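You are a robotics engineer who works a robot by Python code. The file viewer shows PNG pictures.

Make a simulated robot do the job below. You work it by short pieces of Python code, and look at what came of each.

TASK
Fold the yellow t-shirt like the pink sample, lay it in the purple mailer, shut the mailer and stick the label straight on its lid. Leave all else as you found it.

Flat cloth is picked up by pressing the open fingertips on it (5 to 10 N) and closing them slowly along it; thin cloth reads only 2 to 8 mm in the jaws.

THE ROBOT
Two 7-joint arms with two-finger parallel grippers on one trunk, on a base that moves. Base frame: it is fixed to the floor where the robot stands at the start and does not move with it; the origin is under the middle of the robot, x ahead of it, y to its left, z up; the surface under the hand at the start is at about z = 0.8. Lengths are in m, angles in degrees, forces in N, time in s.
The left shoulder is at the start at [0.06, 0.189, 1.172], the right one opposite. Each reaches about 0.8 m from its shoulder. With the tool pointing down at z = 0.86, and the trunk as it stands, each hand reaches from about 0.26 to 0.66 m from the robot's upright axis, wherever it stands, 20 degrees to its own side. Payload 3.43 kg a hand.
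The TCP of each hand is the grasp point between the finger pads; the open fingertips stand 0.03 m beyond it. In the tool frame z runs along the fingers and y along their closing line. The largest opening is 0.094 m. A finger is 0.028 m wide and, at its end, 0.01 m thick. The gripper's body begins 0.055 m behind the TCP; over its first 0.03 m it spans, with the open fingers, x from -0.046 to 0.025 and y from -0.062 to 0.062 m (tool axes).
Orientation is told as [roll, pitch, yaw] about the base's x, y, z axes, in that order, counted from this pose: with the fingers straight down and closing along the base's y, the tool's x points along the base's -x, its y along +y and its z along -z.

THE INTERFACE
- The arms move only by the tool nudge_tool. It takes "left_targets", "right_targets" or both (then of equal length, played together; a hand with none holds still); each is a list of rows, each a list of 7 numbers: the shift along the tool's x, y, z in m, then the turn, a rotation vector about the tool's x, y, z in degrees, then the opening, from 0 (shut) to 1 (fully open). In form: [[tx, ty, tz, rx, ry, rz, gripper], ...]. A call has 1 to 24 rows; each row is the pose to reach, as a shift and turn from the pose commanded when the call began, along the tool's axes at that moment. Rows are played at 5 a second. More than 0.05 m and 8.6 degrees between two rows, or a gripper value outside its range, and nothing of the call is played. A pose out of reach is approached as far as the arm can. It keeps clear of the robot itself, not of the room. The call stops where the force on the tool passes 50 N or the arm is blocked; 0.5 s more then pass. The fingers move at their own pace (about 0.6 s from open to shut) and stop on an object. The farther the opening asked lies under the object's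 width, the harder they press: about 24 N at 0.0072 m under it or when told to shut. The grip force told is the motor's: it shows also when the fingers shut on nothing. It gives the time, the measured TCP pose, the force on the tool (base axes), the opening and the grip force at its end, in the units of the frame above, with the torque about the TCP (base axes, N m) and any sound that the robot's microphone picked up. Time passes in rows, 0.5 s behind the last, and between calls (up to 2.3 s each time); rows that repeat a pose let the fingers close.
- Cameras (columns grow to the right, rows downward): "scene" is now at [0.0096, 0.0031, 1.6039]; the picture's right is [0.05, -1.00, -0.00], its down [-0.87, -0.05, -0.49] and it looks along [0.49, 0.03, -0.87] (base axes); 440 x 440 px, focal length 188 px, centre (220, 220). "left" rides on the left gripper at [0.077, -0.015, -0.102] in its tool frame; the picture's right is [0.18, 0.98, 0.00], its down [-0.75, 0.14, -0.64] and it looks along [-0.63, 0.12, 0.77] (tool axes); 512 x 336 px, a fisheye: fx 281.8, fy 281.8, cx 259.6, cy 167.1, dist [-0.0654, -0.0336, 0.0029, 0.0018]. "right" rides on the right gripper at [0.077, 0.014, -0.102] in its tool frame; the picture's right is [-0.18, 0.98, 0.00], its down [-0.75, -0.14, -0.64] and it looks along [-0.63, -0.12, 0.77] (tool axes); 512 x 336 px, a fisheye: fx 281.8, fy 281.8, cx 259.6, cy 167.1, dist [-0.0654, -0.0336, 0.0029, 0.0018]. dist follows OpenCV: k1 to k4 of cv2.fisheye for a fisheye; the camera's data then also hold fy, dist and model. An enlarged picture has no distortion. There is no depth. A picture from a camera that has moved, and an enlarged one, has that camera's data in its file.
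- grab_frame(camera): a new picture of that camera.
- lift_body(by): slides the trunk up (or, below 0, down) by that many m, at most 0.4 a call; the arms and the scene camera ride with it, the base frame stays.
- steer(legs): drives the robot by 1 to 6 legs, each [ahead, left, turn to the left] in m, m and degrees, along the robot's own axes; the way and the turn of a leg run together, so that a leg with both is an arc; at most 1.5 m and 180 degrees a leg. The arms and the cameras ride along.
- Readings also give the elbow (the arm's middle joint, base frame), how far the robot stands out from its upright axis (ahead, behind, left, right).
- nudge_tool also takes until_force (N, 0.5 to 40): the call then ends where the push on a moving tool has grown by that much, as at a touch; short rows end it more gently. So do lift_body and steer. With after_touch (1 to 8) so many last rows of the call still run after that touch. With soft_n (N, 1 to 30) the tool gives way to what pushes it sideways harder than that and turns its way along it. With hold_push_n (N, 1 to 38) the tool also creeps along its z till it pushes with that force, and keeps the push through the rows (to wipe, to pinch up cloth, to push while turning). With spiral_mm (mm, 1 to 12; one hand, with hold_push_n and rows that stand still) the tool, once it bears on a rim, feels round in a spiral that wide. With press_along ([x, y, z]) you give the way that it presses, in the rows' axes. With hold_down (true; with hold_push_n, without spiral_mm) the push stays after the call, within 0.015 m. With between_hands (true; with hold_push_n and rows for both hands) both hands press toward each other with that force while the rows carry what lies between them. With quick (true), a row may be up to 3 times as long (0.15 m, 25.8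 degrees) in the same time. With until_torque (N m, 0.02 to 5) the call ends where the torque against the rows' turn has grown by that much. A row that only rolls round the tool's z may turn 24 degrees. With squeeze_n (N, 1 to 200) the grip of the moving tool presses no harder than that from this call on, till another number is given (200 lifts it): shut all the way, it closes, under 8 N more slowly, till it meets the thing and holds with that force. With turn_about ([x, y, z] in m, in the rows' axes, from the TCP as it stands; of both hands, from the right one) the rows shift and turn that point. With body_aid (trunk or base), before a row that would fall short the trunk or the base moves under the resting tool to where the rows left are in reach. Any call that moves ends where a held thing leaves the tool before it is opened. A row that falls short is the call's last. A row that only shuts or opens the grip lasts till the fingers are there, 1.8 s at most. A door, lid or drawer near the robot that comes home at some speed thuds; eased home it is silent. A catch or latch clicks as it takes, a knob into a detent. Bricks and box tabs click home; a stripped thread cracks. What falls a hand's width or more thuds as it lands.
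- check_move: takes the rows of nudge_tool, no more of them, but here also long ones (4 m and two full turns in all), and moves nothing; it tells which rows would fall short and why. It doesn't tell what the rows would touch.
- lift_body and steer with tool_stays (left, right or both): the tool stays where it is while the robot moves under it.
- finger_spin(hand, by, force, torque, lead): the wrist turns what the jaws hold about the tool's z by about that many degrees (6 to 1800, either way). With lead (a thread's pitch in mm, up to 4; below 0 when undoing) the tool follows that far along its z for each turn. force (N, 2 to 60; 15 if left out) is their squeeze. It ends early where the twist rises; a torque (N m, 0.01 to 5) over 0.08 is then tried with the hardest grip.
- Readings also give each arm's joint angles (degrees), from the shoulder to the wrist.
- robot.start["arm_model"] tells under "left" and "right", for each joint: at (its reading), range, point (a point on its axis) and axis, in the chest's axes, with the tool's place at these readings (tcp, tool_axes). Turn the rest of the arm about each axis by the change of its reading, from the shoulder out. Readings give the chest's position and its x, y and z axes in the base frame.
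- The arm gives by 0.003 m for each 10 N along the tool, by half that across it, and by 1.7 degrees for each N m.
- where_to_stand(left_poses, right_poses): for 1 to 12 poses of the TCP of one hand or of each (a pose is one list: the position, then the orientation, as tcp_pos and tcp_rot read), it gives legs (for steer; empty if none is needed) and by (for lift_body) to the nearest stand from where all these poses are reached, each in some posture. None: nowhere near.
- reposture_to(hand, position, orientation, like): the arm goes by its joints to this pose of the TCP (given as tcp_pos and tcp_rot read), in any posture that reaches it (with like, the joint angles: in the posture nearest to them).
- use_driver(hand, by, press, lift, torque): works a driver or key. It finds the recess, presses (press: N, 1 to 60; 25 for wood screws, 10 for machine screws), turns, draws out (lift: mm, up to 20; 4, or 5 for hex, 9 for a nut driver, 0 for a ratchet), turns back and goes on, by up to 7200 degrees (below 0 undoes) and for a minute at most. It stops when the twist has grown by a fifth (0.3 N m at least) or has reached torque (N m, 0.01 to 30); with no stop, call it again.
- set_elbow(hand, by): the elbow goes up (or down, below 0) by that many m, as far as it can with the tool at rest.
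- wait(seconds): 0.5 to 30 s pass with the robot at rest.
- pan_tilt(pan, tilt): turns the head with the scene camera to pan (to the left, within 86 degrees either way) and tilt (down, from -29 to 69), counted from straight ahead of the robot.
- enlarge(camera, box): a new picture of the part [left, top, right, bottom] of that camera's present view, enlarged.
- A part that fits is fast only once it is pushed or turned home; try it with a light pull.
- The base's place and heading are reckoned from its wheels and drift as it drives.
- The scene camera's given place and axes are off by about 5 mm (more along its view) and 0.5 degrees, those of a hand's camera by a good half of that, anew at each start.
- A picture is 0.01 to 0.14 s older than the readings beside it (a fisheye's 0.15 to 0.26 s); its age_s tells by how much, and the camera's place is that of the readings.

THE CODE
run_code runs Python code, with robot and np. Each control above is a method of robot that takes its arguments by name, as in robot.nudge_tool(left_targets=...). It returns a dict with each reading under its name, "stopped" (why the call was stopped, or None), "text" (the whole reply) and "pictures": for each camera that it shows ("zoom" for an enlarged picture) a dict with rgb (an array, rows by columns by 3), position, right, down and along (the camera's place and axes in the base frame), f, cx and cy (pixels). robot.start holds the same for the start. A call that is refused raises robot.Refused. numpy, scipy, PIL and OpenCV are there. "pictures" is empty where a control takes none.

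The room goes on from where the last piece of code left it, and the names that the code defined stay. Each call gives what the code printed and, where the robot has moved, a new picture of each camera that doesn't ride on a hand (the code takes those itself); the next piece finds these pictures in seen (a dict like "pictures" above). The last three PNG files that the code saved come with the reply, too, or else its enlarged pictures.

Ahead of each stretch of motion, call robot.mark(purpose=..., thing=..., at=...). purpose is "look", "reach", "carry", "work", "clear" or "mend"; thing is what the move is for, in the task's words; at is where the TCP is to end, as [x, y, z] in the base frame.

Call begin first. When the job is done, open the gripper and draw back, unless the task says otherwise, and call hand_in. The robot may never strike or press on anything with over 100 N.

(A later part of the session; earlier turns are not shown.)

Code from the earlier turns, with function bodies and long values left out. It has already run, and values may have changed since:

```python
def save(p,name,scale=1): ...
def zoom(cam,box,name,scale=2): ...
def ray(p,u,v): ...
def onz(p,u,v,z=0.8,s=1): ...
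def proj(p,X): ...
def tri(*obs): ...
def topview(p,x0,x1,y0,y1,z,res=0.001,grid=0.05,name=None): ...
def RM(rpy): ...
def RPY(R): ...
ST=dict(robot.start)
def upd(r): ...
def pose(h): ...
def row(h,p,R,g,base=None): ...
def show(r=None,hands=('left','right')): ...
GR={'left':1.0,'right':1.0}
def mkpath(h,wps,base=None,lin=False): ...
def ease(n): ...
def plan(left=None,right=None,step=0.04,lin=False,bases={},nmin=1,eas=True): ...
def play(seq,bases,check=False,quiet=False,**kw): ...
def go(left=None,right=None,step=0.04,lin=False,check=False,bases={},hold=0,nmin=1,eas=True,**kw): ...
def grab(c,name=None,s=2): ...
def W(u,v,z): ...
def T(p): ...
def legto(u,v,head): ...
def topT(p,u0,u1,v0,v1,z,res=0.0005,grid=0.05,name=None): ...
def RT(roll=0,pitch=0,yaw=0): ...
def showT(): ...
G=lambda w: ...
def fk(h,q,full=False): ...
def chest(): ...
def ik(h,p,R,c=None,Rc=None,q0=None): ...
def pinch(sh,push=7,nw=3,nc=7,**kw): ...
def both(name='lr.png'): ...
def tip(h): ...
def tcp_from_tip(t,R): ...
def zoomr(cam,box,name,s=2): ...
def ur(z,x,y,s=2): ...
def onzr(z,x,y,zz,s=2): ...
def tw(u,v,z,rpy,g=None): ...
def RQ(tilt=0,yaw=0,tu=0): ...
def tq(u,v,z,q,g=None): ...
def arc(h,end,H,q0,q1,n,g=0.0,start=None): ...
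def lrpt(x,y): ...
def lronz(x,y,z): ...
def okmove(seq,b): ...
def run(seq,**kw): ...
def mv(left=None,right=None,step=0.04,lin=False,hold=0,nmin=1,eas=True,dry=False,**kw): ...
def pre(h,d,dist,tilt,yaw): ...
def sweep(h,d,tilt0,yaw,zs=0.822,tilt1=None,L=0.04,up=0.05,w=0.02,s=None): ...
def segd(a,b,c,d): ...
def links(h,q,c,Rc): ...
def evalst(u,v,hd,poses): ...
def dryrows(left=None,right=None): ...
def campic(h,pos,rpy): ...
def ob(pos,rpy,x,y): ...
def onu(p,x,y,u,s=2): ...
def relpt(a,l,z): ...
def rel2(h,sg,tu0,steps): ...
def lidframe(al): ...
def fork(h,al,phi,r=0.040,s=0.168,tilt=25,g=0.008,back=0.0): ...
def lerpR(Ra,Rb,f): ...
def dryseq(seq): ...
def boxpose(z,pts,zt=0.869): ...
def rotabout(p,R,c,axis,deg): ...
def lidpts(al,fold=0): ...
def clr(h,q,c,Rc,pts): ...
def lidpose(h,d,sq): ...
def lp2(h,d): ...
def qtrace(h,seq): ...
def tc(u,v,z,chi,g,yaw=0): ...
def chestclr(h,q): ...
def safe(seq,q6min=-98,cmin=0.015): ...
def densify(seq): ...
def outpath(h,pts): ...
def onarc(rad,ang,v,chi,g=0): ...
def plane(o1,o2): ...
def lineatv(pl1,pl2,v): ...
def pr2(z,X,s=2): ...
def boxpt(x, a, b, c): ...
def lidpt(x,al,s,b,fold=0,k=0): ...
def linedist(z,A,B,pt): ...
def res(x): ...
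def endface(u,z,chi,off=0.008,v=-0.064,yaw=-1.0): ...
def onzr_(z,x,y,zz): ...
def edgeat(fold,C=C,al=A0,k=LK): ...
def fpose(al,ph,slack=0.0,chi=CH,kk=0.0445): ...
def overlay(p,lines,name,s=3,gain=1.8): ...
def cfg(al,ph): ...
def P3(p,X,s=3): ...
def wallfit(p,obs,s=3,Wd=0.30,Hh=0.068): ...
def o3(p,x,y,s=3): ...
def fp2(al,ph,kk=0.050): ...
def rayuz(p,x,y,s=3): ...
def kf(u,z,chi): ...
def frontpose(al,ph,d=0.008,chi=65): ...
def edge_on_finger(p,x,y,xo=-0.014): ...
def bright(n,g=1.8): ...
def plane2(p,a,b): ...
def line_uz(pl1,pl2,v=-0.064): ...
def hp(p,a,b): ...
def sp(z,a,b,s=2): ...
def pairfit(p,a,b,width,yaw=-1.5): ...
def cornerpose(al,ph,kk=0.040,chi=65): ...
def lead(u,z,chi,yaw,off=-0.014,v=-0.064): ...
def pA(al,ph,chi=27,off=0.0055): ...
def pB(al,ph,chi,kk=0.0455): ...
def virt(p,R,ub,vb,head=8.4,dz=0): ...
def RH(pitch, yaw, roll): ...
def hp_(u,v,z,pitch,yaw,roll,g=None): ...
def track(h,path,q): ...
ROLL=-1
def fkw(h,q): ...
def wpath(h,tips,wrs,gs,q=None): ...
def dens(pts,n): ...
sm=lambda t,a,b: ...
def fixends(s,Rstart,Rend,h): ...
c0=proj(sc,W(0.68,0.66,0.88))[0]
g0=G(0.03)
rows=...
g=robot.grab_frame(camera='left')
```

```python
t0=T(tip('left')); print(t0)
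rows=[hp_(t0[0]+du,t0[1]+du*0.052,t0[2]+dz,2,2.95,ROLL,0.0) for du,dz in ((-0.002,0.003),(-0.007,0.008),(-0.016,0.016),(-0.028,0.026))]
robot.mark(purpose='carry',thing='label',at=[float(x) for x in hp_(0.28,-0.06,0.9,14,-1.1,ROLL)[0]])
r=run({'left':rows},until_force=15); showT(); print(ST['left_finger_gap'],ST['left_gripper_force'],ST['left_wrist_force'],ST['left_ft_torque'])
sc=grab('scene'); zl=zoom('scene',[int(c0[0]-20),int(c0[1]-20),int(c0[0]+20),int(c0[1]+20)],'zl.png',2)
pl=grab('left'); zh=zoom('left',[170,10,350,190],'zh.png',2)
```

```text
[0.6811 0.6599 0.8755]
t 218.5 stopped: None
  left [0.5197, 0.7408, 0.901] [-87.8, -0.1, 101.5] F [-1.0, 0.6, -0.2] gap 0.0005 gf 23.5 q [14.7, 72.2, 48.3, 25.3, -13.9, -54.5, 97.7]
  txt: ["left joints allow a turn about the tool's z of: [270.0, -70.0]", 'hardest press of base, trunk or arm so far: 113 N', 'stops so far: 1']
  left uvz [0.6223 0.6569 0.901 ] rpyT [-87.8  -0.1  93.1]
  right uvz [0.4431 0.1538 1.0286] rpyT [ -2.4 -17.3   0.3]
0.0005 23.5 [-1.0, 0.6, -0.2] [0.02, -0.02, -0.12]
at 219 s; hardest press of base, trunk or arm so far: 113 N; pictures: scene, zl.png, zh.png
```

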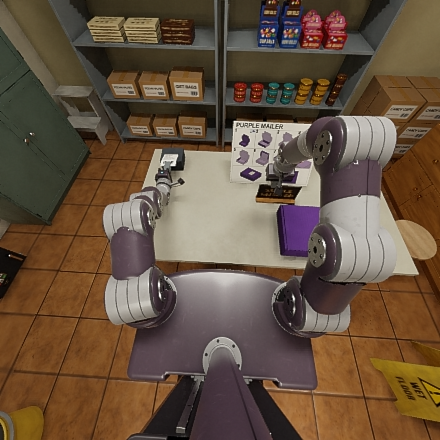

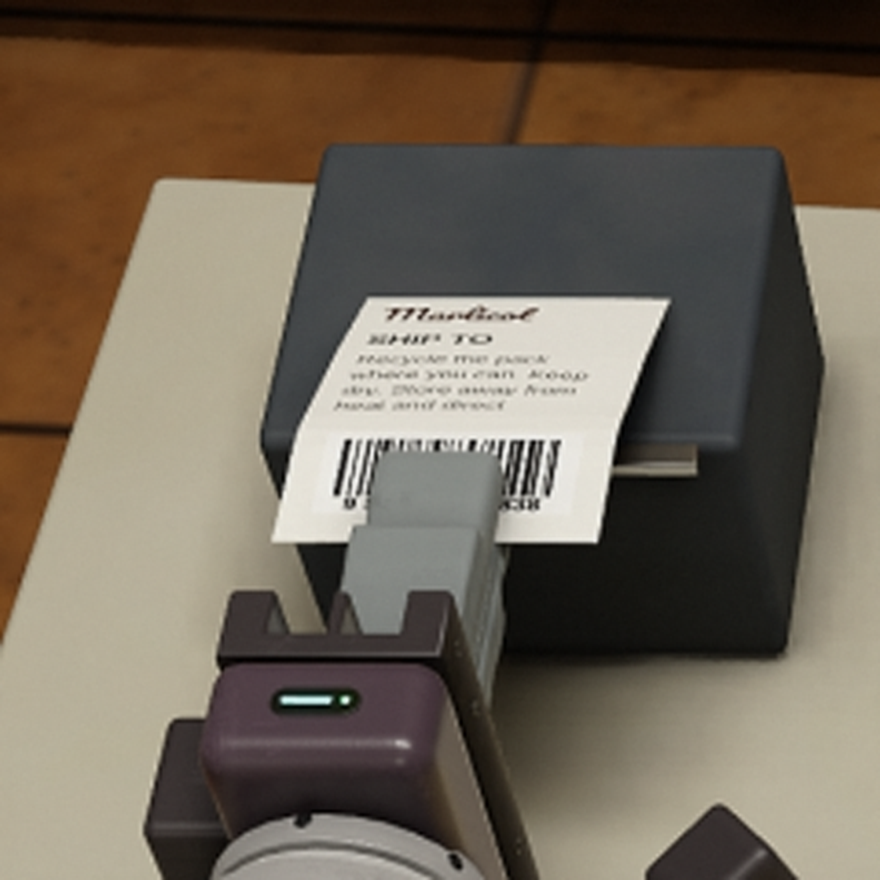

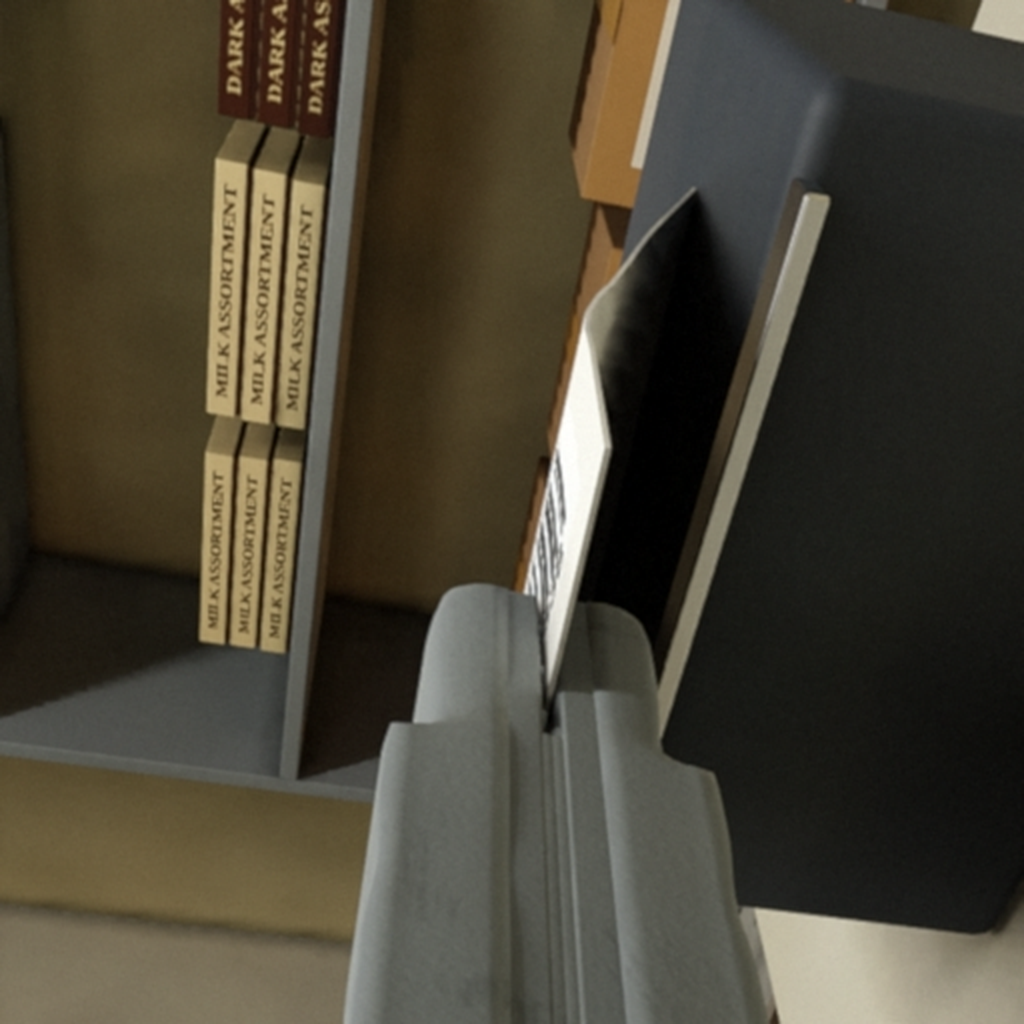

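```python
UB2,VB2=-0.235,-0.09
pc,Rcy,_=hp_(0.262,-0.058,0.965,8,-1.1,ROLL); pc,Rcy=virt(pc,Rcy,UB2,VB2,8.4)
print(T(pc+Rcy[:,2]*0.03).round(3))
t0=T(tip('left'))
w=[hp_(t0[0]-0.04,t0[1]-0.006,0.93,3,2.5,ROLL,0.0),hp_(0.50,0.54,0.962,6,1,ROLL,0.0),(pc,Rcy,0.0)]
seq,b=plan(w,None,step=0.04); print(len(seq['left']))
if safe(seq) and dryseq(seq):
    r=run(seq); showT()
    pl=grab('left'); zh=zoom('left',[200,0,400,200],'zh.png',2)
    if not r['stopped'] and ST['left_finger_gap']>0.0002:
        r=upd(robot.steer(legs=[legto(UB2,VB2,8.4)])); print(r['stopped'],ST['robot x, y, heading'],ST['chest position'],ST['left_finger_gap']); showT()
    sc=grab('scene'); c0=proj(sc,W(0.315,-0.061,0.88))[0]; print(c0)
    zs=zoom('scene',[int(c0[0]-45),int(c0[1]-45),int(c0[0]+45),int(c0[1]+45)],'zs.png',2)
    pl=grab('left','l.png')
```

```text
[0.412 0.373 0.965]
14
left min q6 -78.5 min chest clr 0.062 last q [-37.7  15.5  86.2  72.5  37.2 -77.4  86.5]
True
t 221.8 stopped: None
  left [0.3227, 0.4253, 0.9707] [-82.2, 0.1, 96.9] F [-1.3, 0.3, -0.2] gap 0.0005 gf 24.0 q [-37.5, 18.4, 82.0, 76.3, 36.6, -79.6, 88.1]
  txt: ["left joints allow a turn about the tool's z of: [270.0, -80.0]", 'hardest press of base, trunk or arm so far: 113 N', 'stops so far: 1']
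  left uvz [0.3814 0.3736 0.9707] rpyT [-82.2   0.1  88.5]
  right uvz [0.4431 0.1532 1.0284] rpyT [ -2.3 -17.3   0.2]
None [-0.2154, -0.1404, 8.3] [-0.2116, -0.1454, 1.179] 0.0005
  left uvz [ 0.2313 -0.0798  0.9708] rpyT [-82.2   0.   88.6]
  right uvz [ 0.2939 -0.301   1.0283] rpyT [ -2.2 -17.3   0.4]
[215.8125 196.3143]
at 224 s; hardest press of base, trunk or arm so far: 113 N; pictures: scene, zh.png, zs.png, l.png
```

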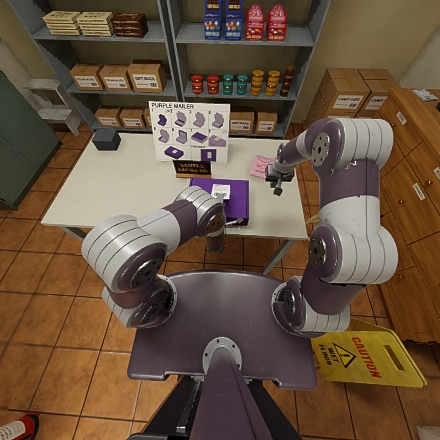

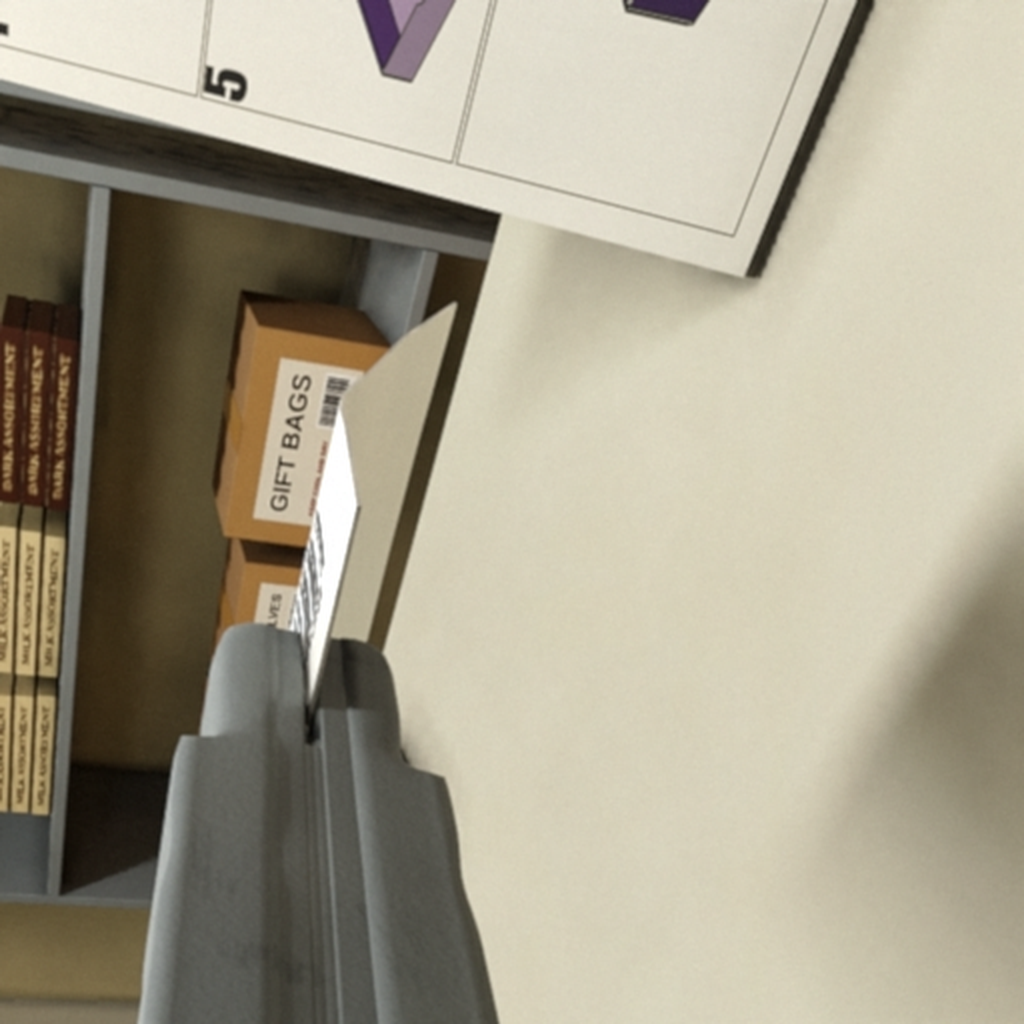

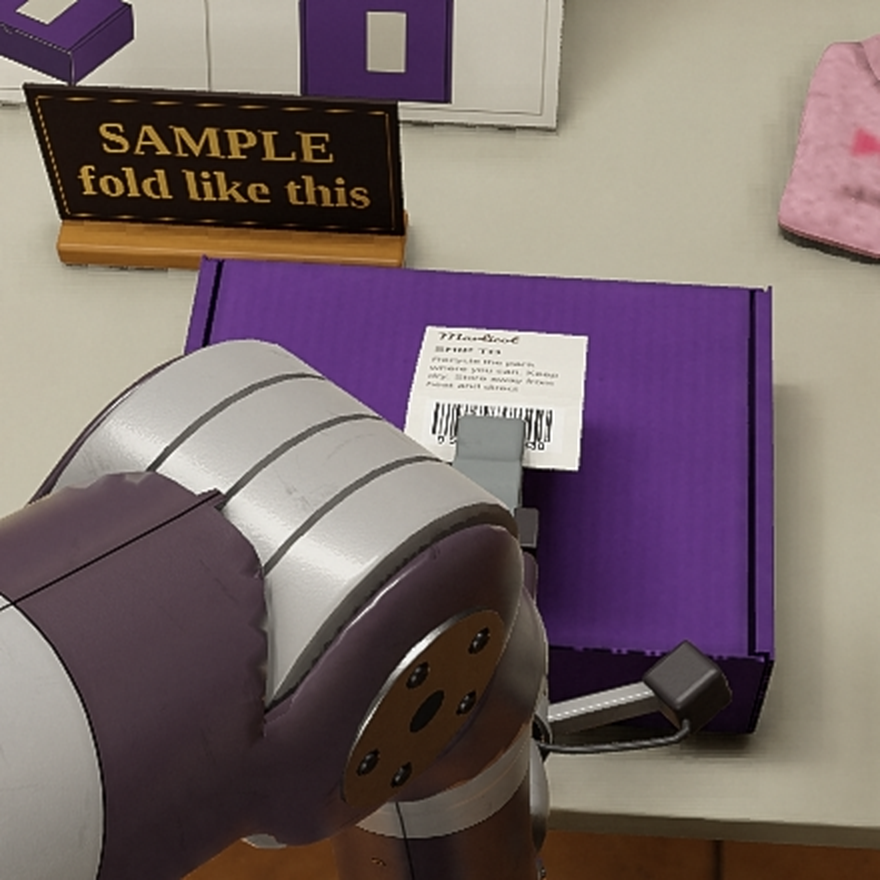

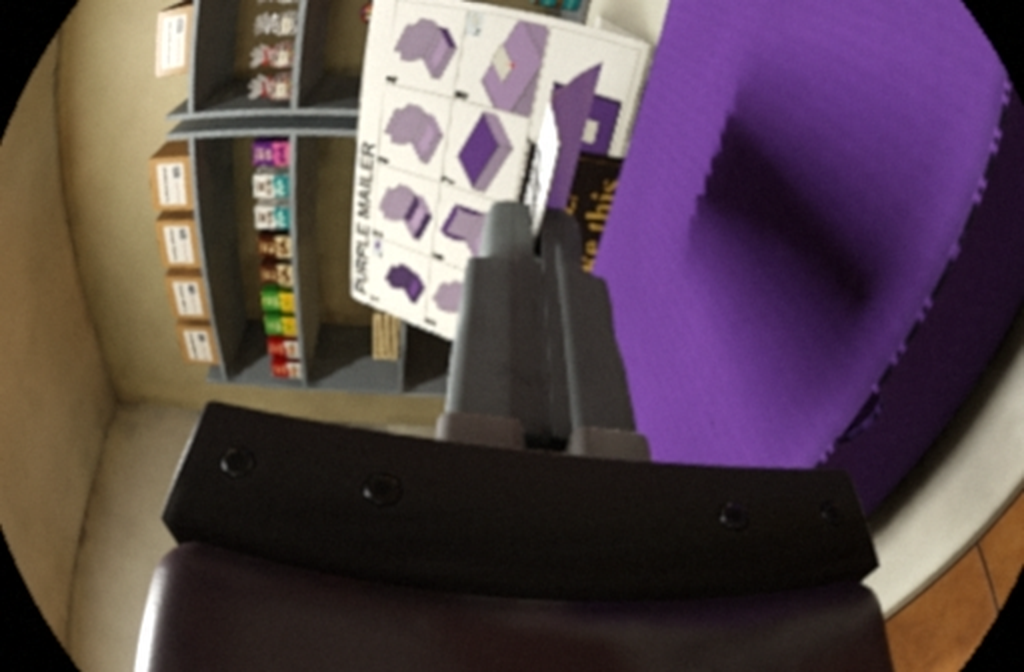

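```python
P,R=pose('left')
cs=np.array([P+R[:,2]*0.03+R[:,0]*a+R[:,1]*(-0.01) for a in (-0.014,0.014)]); m=(proj(zs,cs)*2); print('model tip',m.round(1).tolist())
zt_=zoom('scene',[205,180,240,215],'zt.png',2)
print('model tip zt',(proj(zt_,cs)*2).round(1).tolist())
ZL=0.875
def lidpose(z,pts,b=(0,0),s=2):
    RL,RR,FR=[T(onz(z,x-b[0],y-b[1],ZL,s)) for x,y in pts]
    c=(RL+FR)/2; d=RL-RR; e=RR-FR
    return c.round(4),np.degrees(np.arctan2(-d[0],d[1])).round(2),np.degrees(np.arctan2(e[1],e[0])).round(2),np.linalg.norm(d).round(4),np.linalg.norm(e).round(4)
bias=np.array([(460+524)/2,(416+419)/2])-m.mean(0); print('bias px',bias)
print('raw',lidpose(zs,((203,258),(772,289),(773,655)))); print('corr',lidpose(zs,((203,258),(772,289),(773,655)),bias))
# left camera: notch and front edge
for px in ((858,422),(1003,95),(825,460),(925,305)): print('L',T(onz(pl,*px,ZL,2)).round(4))
for px in ((668,5),(597,270)): print('rear',T(onz(pl,*px,ZL,2)).round(4))
zh=zoom('left',[240,10,340,130],'zh.png',2)
```

```text
model tip [[448.3, 407.6], [513.1, 411.4]]
model tip zt [[272.9, 319.3], [439.6, 329.0]]
bias px [11.334   7.9787]
raw (array([ 0.3189, -0.0713,  0.875 ]), np.float64(-1.36), np.float64(-1.29), np.float64(0.2985), np.float64(0.22))
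corr (array([ 0.3235, -0.0654,  0.875 ]), np.float64(-1.37), np.float64(-1.12), np.float64(0.2994), np.float64(0.2211))
L [ 0.2021 -0.0726  0.875 ]
L [ 0.2027 -0.1783  0.875 ]
L [ 0.2035 -0.0543  0.875 ]
L [ 0.2038 -0.1131  0.875 ]
rear [ 0.4212 -0.1542  0.875 ]
rear [0.4167 0.02   0.875 ]
at 224 s; hardest press of base, trunk or arm so far: 113 N; pictures: zt.png, zh.png
```

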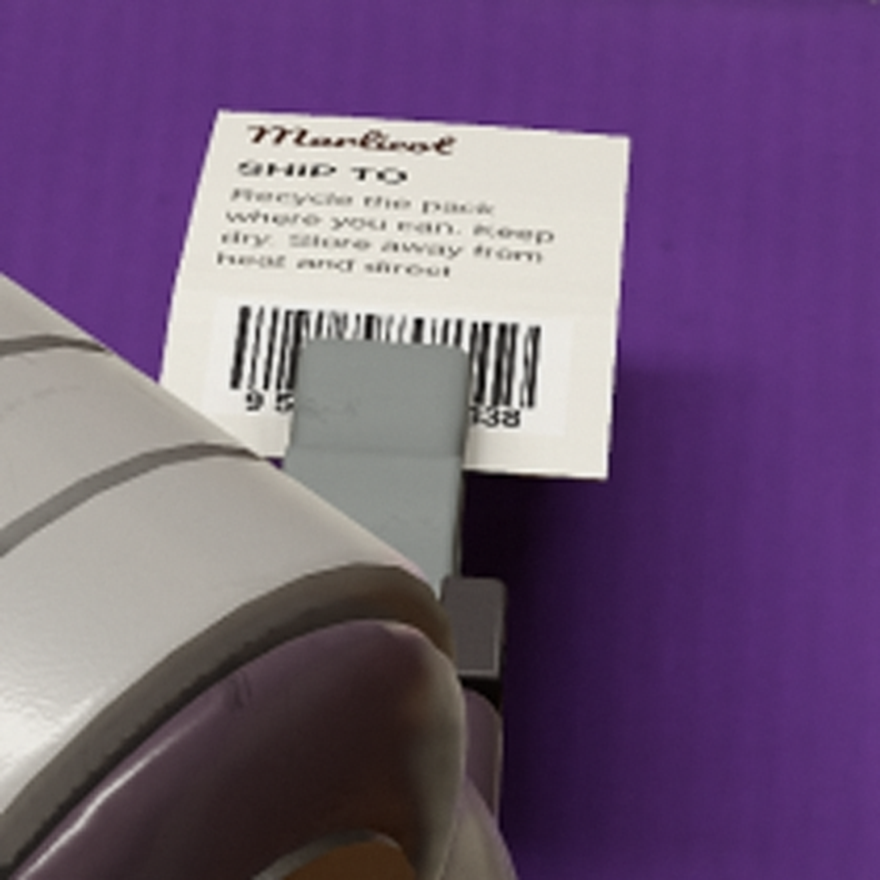

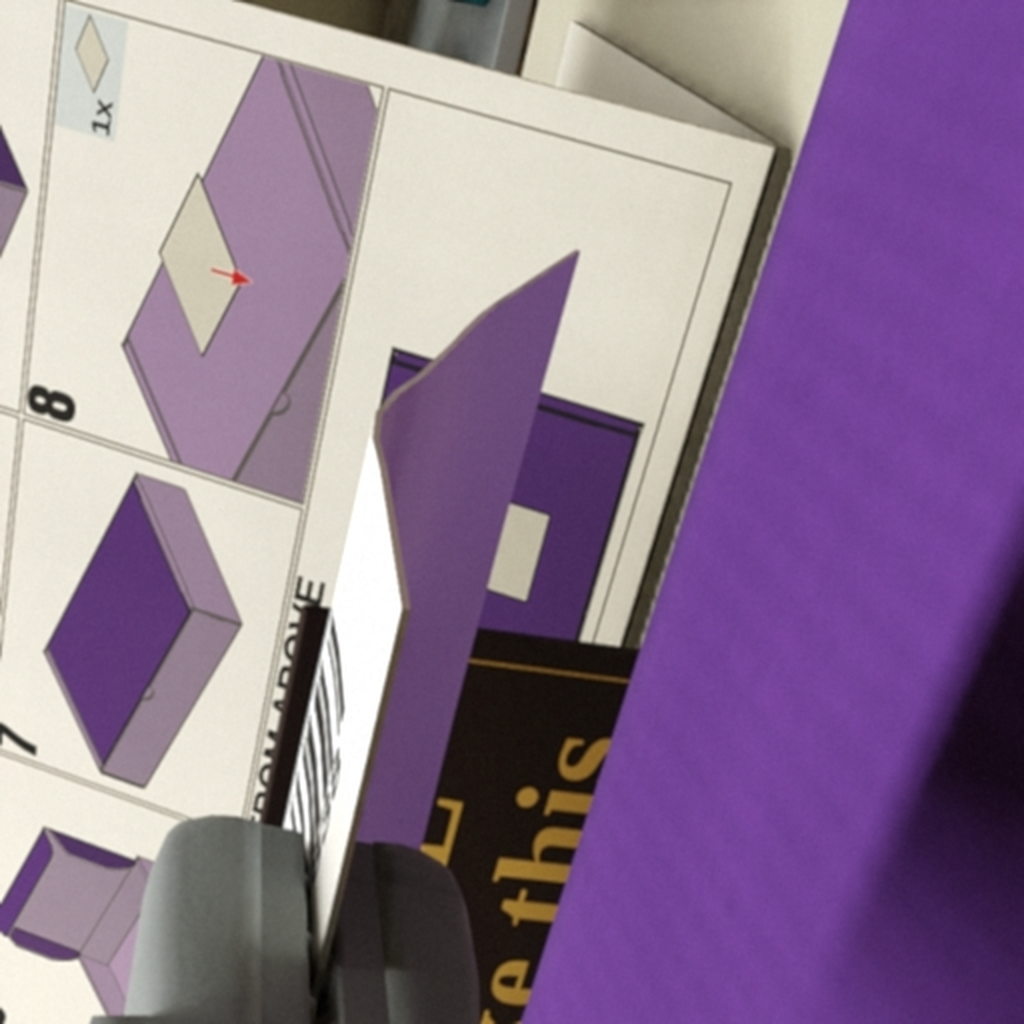

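```python
b2=np.array([(300+468)/2,(339+348)/2])-(proj(zt_,cs)*2).mean(0); print('bias',b2)
def onplane_tool(z,x,y,b,ax=1,val=0.0,s=2):
    o,d=ray(z,(x-b[0])/s,(y-b[1])/s); t=(val-(o-P)@R[:,ax])/(d@R[:,ax]); return R.T@(o+d*t-P)
NR=onplane_tool(zt_,608,479,b2); K1R=onplane_tool(zt_,619,318,b2); K1L=onplane_tool(zt_,173,292,b2); N2=onplane_tool(zt_,262,458,b2)
print('near R',NR.round(4),'near(2)',N2.round(4),'knee R',K1R.round(4),'knee L',K1L.round(4))
print('yaw in hand',np.degrees(np.arctan2(NR[2]-N2[2],NR[0]-N2[0])),np.degrees(np.arctan2(K1R[2]-K1L[2],K1R[0]-K1L[0])))
hb=(12*1.5,11*1.5)
for n,px in (('near R',(408,607)),('knee',(375,420)),('far R',(578,252))):
    print(n,onplane_tool(zh,*px,hb,0,NR[0]).round(4))
X,e=tri((zt_,630-b2[0],137-b2[1],2),(zh,578-hb[0],252-hb[1],2)); print('far R tri',(R.T@(X-P)).round(4),T(X).round(4),e)
zf=T(X)[2]
FLc=T(onz(zt_,219-b2[0],110-b2[1],zf,2)); FRc=T(onz(zt_,630-b2[0],137-b2[1],zf,2)); d=FLc-FRc; print('far edge',FLc.round(4),FRc.round(4),'yaw',np.degrees(np.arctan2(-d[0],d[1])),np.linalg.norm(d),'tip',T(tip('left')).round(4))
```

```text
bias [27.7166 19.3474]
near R [ 0.0389 -0.      0.0115] near(2) [-0.019  -0.      0.0116] knee R [0.0389 0.     0.0495] knee L [-0.0379 -0.      0.0495]
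yaw in hand -0.13062839608520138 -0.0505406335636678
near R [0.0389 0.0006 0.0116]
knee [0.0389 0.0002 0.0499]
far R [0.0389 0.0264 0.1315]
far R tri [0.0394 0.0251 0.1228] [ 0.3486 -0.1222  0.9293] [0.0009, 0.0009]
far edge [ 0.3511 -0.0449  0.9293] [ 0.3483 -0.1213  0.9293] yaw -2.098854151545047 0.07639383611277509 tip [ 0.261  -0.0806  0.9667]
at 224 s; hardest press of base, trunk or arm so far: 113 N; pictures: none, as the robot has not moved
```

```python
w=[hp_(0.2924,-0.066,0.927,12,-1.3,ROLL,0.0)]
seq,b=plan(w,None,step=0.02)
if safe(seq):
    robot.mark(purpose='carry',thing='label',at=[float(x) for x in hp_(0.283,-0.066,0.893,12,-1.3,ROLL)[0]])
    r=run(seq); showT()
    sc=grab('scene')
    zs=zoom('scene',[int(c0[0]-45),int(c0[1]-45),int(c0[0]+45),int(c0[1]+45)],'zs.png',2)
    pl=grab('left','l.png'); zh=zoom('left',[240,10,340,130],'zh.png',2)
```

```text
left min q6 -78.6 min chest clr 0.07 last q [-30.3  27.3  79.2  68.9  29.7 -73.9  87.9]
t 225.7 stopped: None
  left [0.2692, -0.0247, 0.9333] [-77.8, 0.0, 97.1] F [-0.7, 0.1, -0.1] gap 0.0005 gf 23.9 q [-30.7, 26.6, 79.4, 69.4, 30.2, -74.0, 87.7]
  txt: ["left joints allow a turn about the tool's z of: [260.0, -80.0]", 'hardest press of base, trunk or arm so far: 113 N', 'stops so far: 1']
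  left uvz [ 0.2627 -0.0638  0.9333] rpyT [-77.8   0.   88.7]
  right uvz [ 0.294  -0.299   1.0285] rpyT [ -2.3 -17.3   0.4]
at 226 s; hardest press of base, trunk or arm so far: 113 N; pictures: scene, zs.png, l.png, zh.png
```

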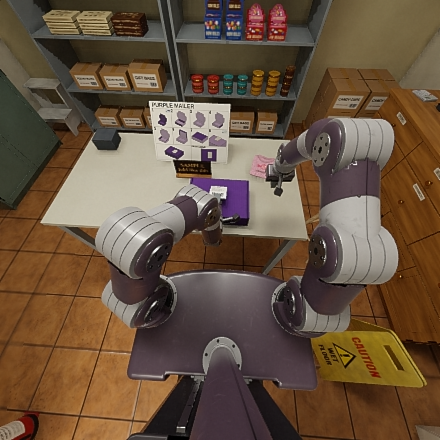

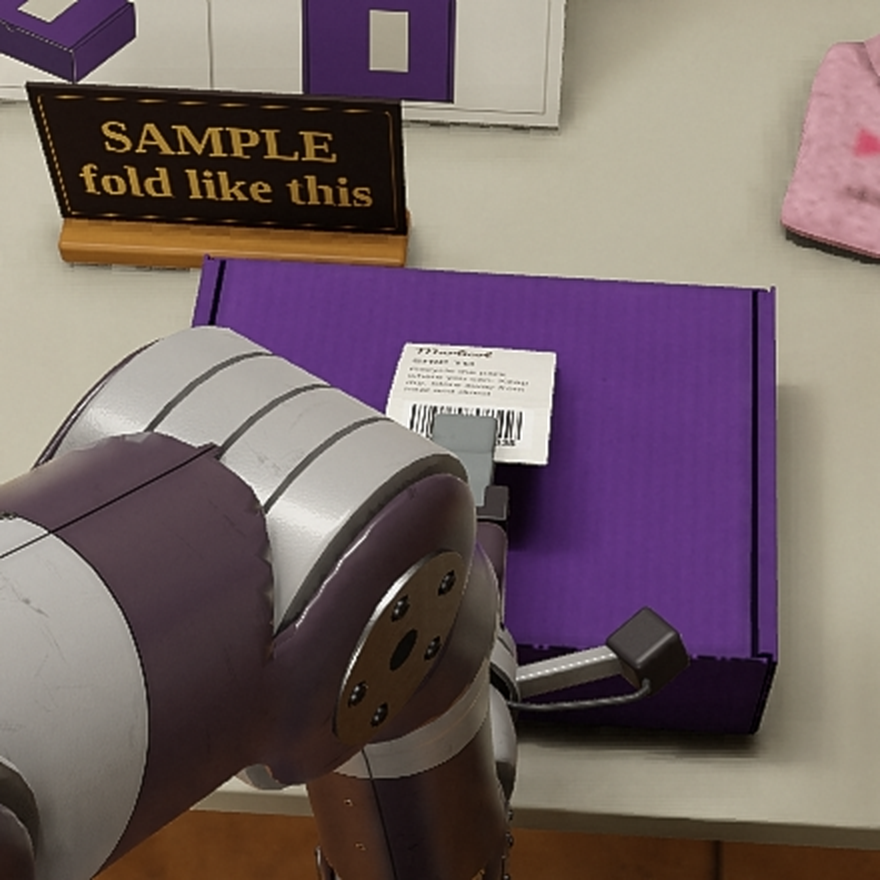

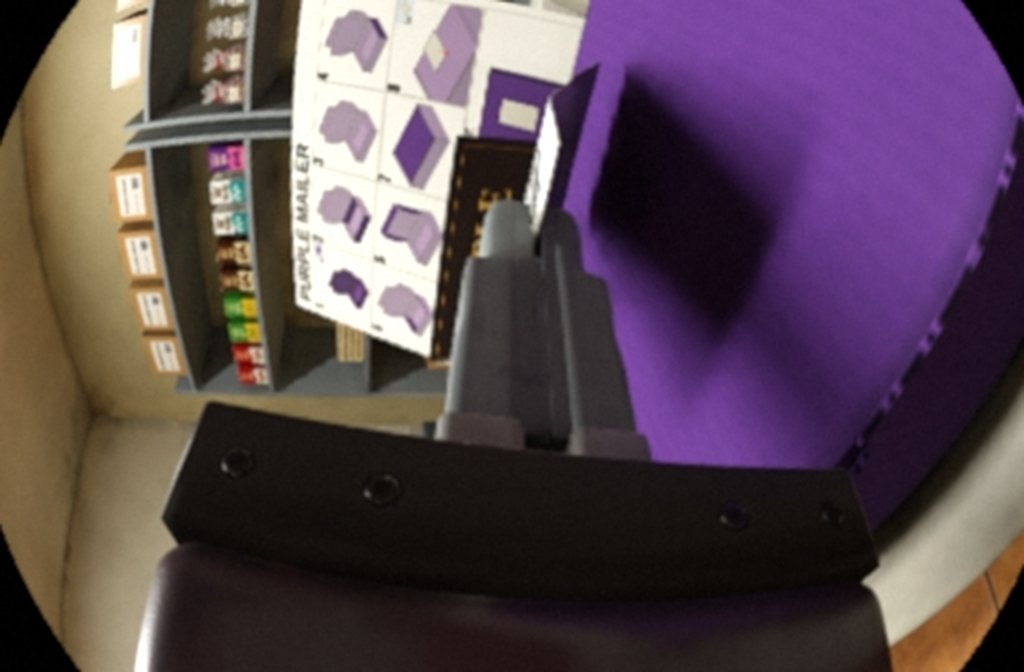

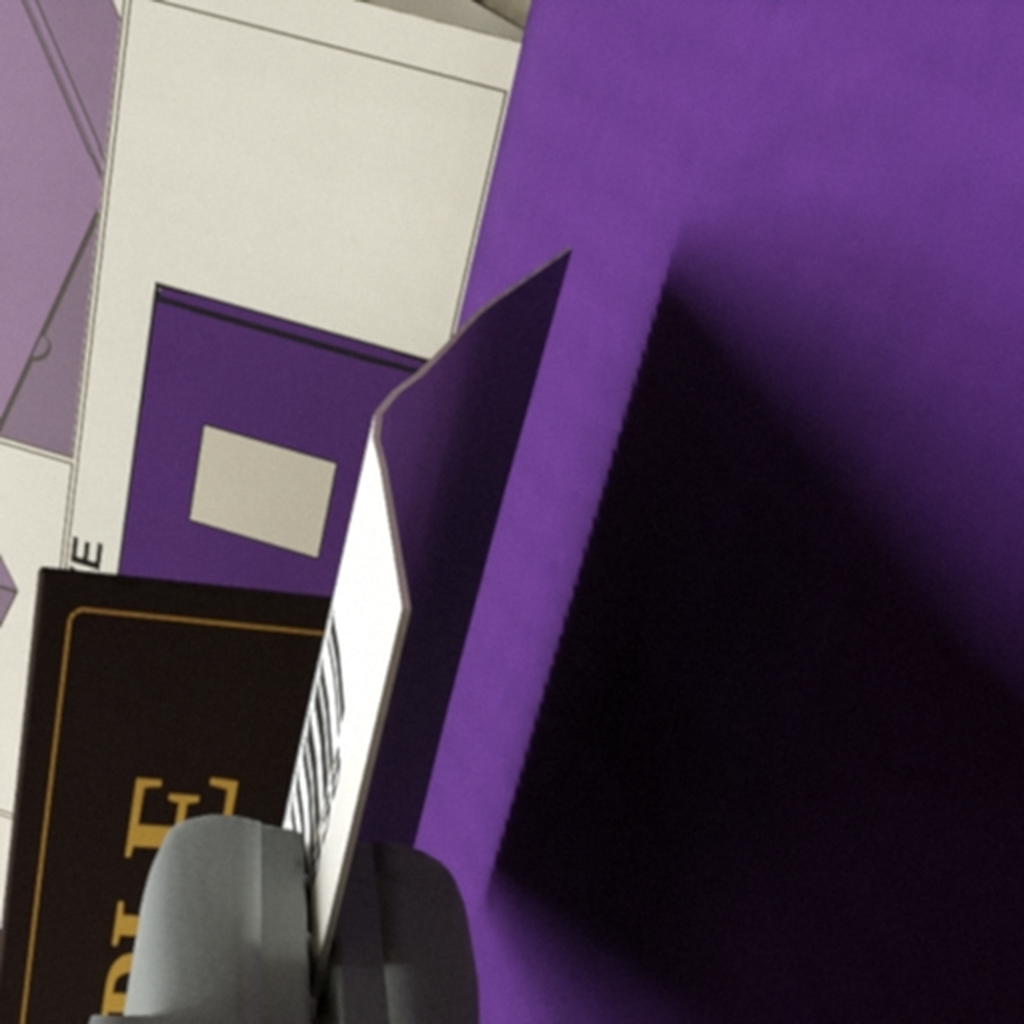

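```python
def inlid(z,lid,pts,h=0.0,s=2):
    RL,RR,FR=[T(onz(z,x,y,0.877,s)) for x,y in lid]; c=(RL+FR)/2; ev=(RL-RR)/np.linalg.norm(RL-RR); eu=np.array([ev[1],-ev[0],0])
    return np.array([[(T(onz(z,x,y,0.877+h,s))-c)@eu,(T(onz(z,x,y,0.877+h,s))-c)@ev] for x,y in pts])
lid=((205,257),(775,288),(776,655))
for h in (0.008,0.012):
    a=inlid(zs,lid,((406,343),(557,352)),h); print(h,a.round(4).tolist(),'mid',a.mean(0).round(4),'yaw',np.degrees(np.arctan2(-(a[0,0]-a[1,0]),a[0,1]-a[1,1])).round(2))
a=inlid(zs,lid,((548,464),),0.056); print('near R',a.round(4))
P,R=pose('left')
o,d=ray(zh,(668-18)/2,(275-16)/2); X=o+d*(0.378-T(o)[0])/T(d)[0]; print('shadow corner at u=.378',T(X).round(4))
o,d=ray(zh,(570-18)/2,(250-16)/2); X=o+d*(0.377-T(o)[0])/T(d)[0]; print('label corner at u=.377',T(X).round(4))
```

```text
0.008 [[0.0537, 0.0373], [0.0533, -0.0388]] mid [ 0.0535 -0.0007] yaw -0.27
0.012 [[0.0504, 0.0369], [0.0501, -0.0389]] mid [ 0.0502 -0.001 ] yaw -0.27
near R [[-0.0502 -0.0387]]
shadow corner at u=.378 [ 0.378  -0.1054  0.8716]
label corner at u=.377 [ 0.377  -0.1064  0.8838]
at 226 s; hardest press of base, trunk or arm so far: 113 N; pictures: none, as the robot has not moved
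```

```python
wl=[hp_(0.2974,-0.0651,0.9215,12,-1.15,ROLL,0.0),hp_(0.2968,-0.0651,0.915,12.3,-1.15,ROLL,0.0),hp_(0.2925,-0.065,0.905,13.2,-1.15,ROLL,0.0),hp_(0.2898,-0.065,0.895,14,-1.15,ROLL,0.0)]
wr=[tc(0.352,-0.17,0.985,81,0.02,yaw=-1.3),tc(0.366,-0.085,0.935,85,0.03,yaw=-1.3),tc(0.366,-0.069,0.905,86,0.03,yaw=-1.3)]
seq,b=plan(wl,wr,step=0.04); print(len(seq['left']))
if safe(seq) and dryseq(seq):
    robot.mark(purpose='carry',thing='label',at=[float(x) for x in wl[-1][0]])
    r=run(seq); showT()
    sc=grab('scene')
    zs=zoom('scene',[int(c0[0]-45),int(c0[1]-45),int(c0[0]+45),int(c0[1]+45)],'zs.png',2)
    pl=grab('left','l.png'); pr=grab('right'); overlay(pr,[],'ov.png',s=2,gain=1.3)
```

```text
11
left min q6 -73.7 min chest clr 0.095 last q [-30.9  33.5  78.7  64.5  30.3 -73.2  88.3]
right min q6 0 min chest clr 0.213 last q [-23.9  77.1 -12.3  57.   -2.   53.   26.1]
CHECK: right hand would fall short: row 9, 10, 11 (row 9: joint 6 at its end (1 is at the shoulder); short by 0.006 m and 0.0 degrees; the last pose is in reach with the trunk moved by 0.05 m; with body_aid the robot looks for a place from which the rows are in reach)
False
at 226 s; hardest press of base, trunk or arm so far: 113 N; pictures: scene
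```

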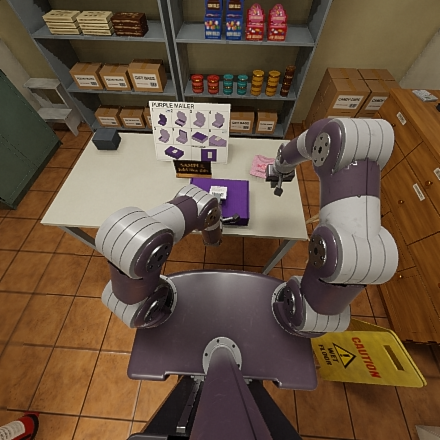

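```python
CR=79.5
wr=[tc(0.352,-0.17,0.985,76,0.02,yaw=-1.3),tc(0.368,-0.085,0.935,78.5,0.03,yaw=-1.3),tc(0.370,-0.069,0.905,CR,0.03,yaw=-1.3)]
seq,b=plan(wl,wr,step=0.04); print(len(seq['left']))
chk={'left':seq['left']+[seq['left'][-1]],'right':seq['right']+[tc(0.372,-0.069,0.875,CR,0.03,yaw=-1.3)]}
if safe(chk) and dryseq(chk):
    robot.mark(purpose='carry',thing='label',at=[float(x) for x in wl[-1][0]])
    r=run(seq); showT()
    sc=grab('scene')
    zs=zoom('scene',[int(c0[0]-45),int(c0[1]-45),int(c0[0]+45),int(c0[1]+45)],'zs.png',2)
    pl=grab('left','l.png'); pr=grab('right'); overlay(pr,[],'ov.png',s=2,gain=1.3)
```

```text
11
left min q6 -73.7 min chest clr 0.095 last q [-30.9  33.5  78.7  64.5  30.3 -73.2  88.3]
right min q6 0 min chest clr 0.198 last q [-24.7  68.2  11.1  45.9  -6.1  45.4  29.9]
True
t 228.3 stopped: None
  left [0.2678, -0.0252, 0.9025] [-76.1, 0.2, 97.3] F [-1.0, 0.3, -0.1] gap 0.0005 gf 24.5 q [-31.0, 33.1, 78.8, 64.9, 30.4, -73.5, 88.5]
  right [0.3705, -0.0139, 0.9342] [0.1, -10.7, 7.1] F [0.1, -0.1, 0.0] gap 0.0283 gf 0.1 q [-25.0, 62.8, 12.2, 48.9, -6.5, 46.5, 30.3]
  txt: ["left joints allow a turn about the tool's z of: [260.0, -80.0]", "right joints allow a turn about the tool's z of: [140.0, -200.0]", 'hardest press of base, trunk or arm so far: 113 N', 'stops so far: 1']
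  left uvz [ 0.2612 -0.0641  0.9025] rpyT [-76.1   0.2  88.9]
  right uvz [ 0.3645 -0.0679  0.9342] rpyT [  0.1 -10.7  -1.3]
at 228 s; hardest press of base, trunk or arm so far: 113 N; pictures: scene, zs.png, l.png, ov.png
```

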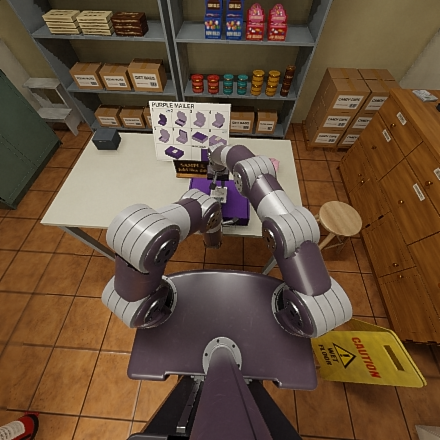

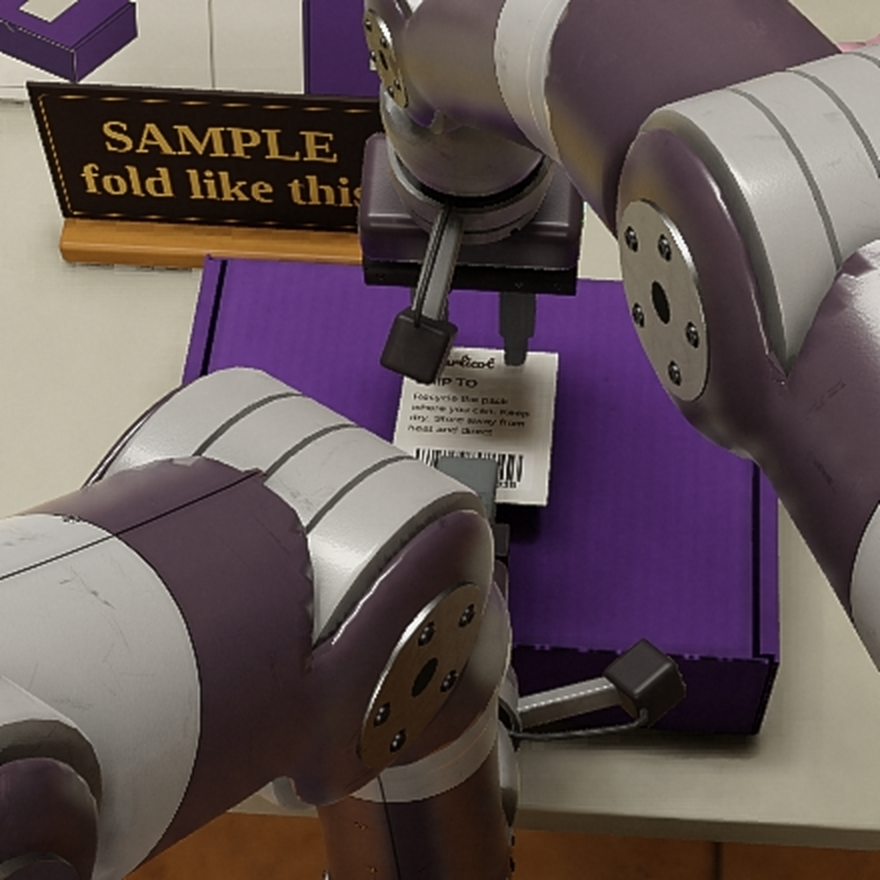

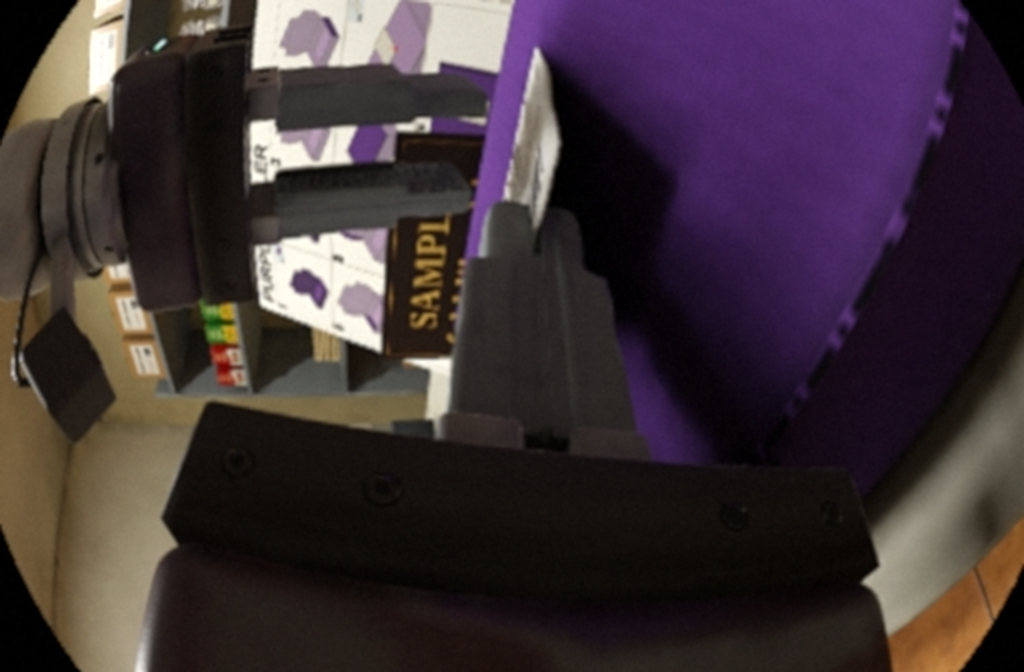

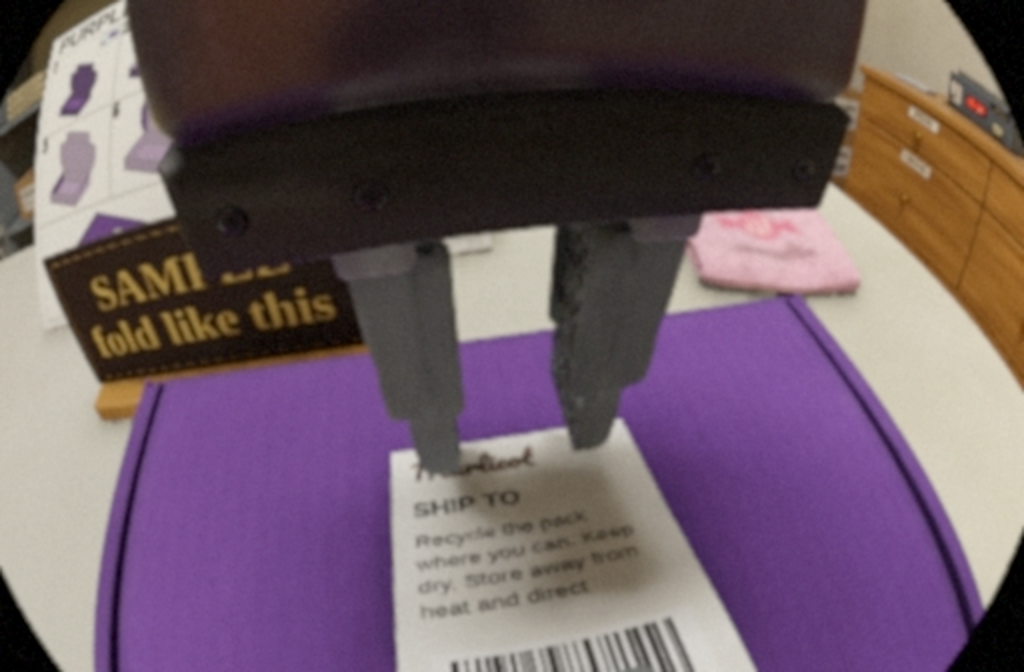

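```python
a=inlid(zs,((205,257),(775,288),(777,654)),((558,353),),0.001); b_=inlid(zs,((205,257),(775,288),(777,654)),((548,506),),0.0245); print('far R',a.round(4),'near R',b_.round(4))
q=lambda x,y,z:T(onz(*o3(pr,x,y,2)[:3],z,1))
FL,FR_=q(391,451,0.878),q(621,419,0.878); RL,RR=q(146,383,0.878),q(798,294,0.878)
print(FL.round(4),FR_.round(4),((FL+FR_)/2).round(4),'yaw',np.degrees(np.arctan2(-(FL-FR_)[0],(FL-FR_)[1])).round(2),np.linalg.norm(FL-FR_).round(4))
print(RL.round(4),RR.round(4),((RL+RR)/2).round(4),'yaw',np.degrees(np.arctan2(-(RL-RR)[0],(RL-RR)[1])).round(2),np.linalg.norm(RL-RR).round(4))
print('tip',T(tip('right')).round(4))
```

```text
far R [[ 0.0581 -0.039 ]] near R [[-0.0517 -0.0393]]
[ 0.3912 -0.0345  0.878 ] [ 0.3871 -0.1126  0.878 ] [ 0.3891 -0.0736  0.878 ] yaw -2.98 0.0782
[0.4473 0.0797 0.878 ] [ 0.4369 -0.2278  0.878 ] [ 0.4421 -0.0741  0.878 ] yaw -1.92 0.3076
tip [ 0.3701 -0.0679  0.9047]
at 228 s; hardest press of base, trunk or arm so far: 113 N; pictures: none, as the robot has not moved
```

```python
robot.mark(purpose='work',thing='label',at=[float(x) for x in tc(0.376,-0.0695,0.879,CR,0.03,yaw=-1.3)[0]])
r=run({'right':[tc(0.373,-0.0692,0.895,CR,0.03,yaw=-1.3),tc(0.3745,-0.0695,0.8865,CR,0.03,yaw=-1.3)]})
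r=upd(robot.nudge_tool(right_targets=[[0,0,0,0,0,0,GR['right']]]*6,hold_push_n=8,hold_down=True)); show(r); print(r['text'][-400:]); showT(); print(T(tip('right')).round(4))
pl=grab('left','l.png'); pr=grab('right'); overlay(pr,[],'ov.png',s=2,gain=1.3)
```

```text
t 229.1 stopped: None
  right [0.3754, -0.0152, 0.9165] [0.3, -10.2, 7.0] F [0.2, -0.2, -0.2] gap 0.0283 gf 0.1 q [-24.5, 66.5, 11.3, 46.2, -5.8, 46.7, 29.4]
  txt: ["right joints allow a turn about the tool's z of: [140.0, -200.0]", 'hardest press of base, trunk or arm so far: 113 N', 'stops so far: 1']
t 230.7 stopped: None
  left [0.2683, -0.0253, 0.9025] [-76.1, 0.0, 97.2] F [2.0, -0.2, -1.9] gap 0.0005 gf 24.0 q [-30.9, 33.3, 78.6, 64.8, 30.3, -73.3, 88.3]
  right [0.3759, -0.0146, 0.9135] [0.2, -9.9, 6.9] F [-3.4, 1.1, 7.9] gap 0.0307 gf 0.0 q [-24.5, 68.1, 10.5, 44.9, -5.6, 47.7, 29.3]
 turn about the tool's z of: [140.0, -200.0]
trunk travel left (down, up): [-0.751, 0.239]
robot x, y, heading: [-0.2154, -0.1403, 8.3]
stands out: [0.64, 0.25, 0.28, 0.28]
chest position: [-0.2119, -0.1412, 1.1789]
chest axes: [[0.9896, 0.1436, -0.0012], [-0.1436, 0.9896, -0.0002], [0.0011, 0.0004, 1.0]]
head pan, tilt: [3.0, 60.7]
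hardest press of base, trunk or arm so far: 113 N
stops so far: 1
  left uvz [ 0.2617 -0.0642  0.9025] rpyT [-76.1   0.   88.8]
  right uvz [ 0.3697 -0.0694  0.9135] rpyT [ 0.2 -9.9 -1.5]
[ 0.3749 -0.0694  0.8839]
at 231 s; hardest press of base, trunk or arm so far: 113 N; pictures: scene, l.png, ov.png
```

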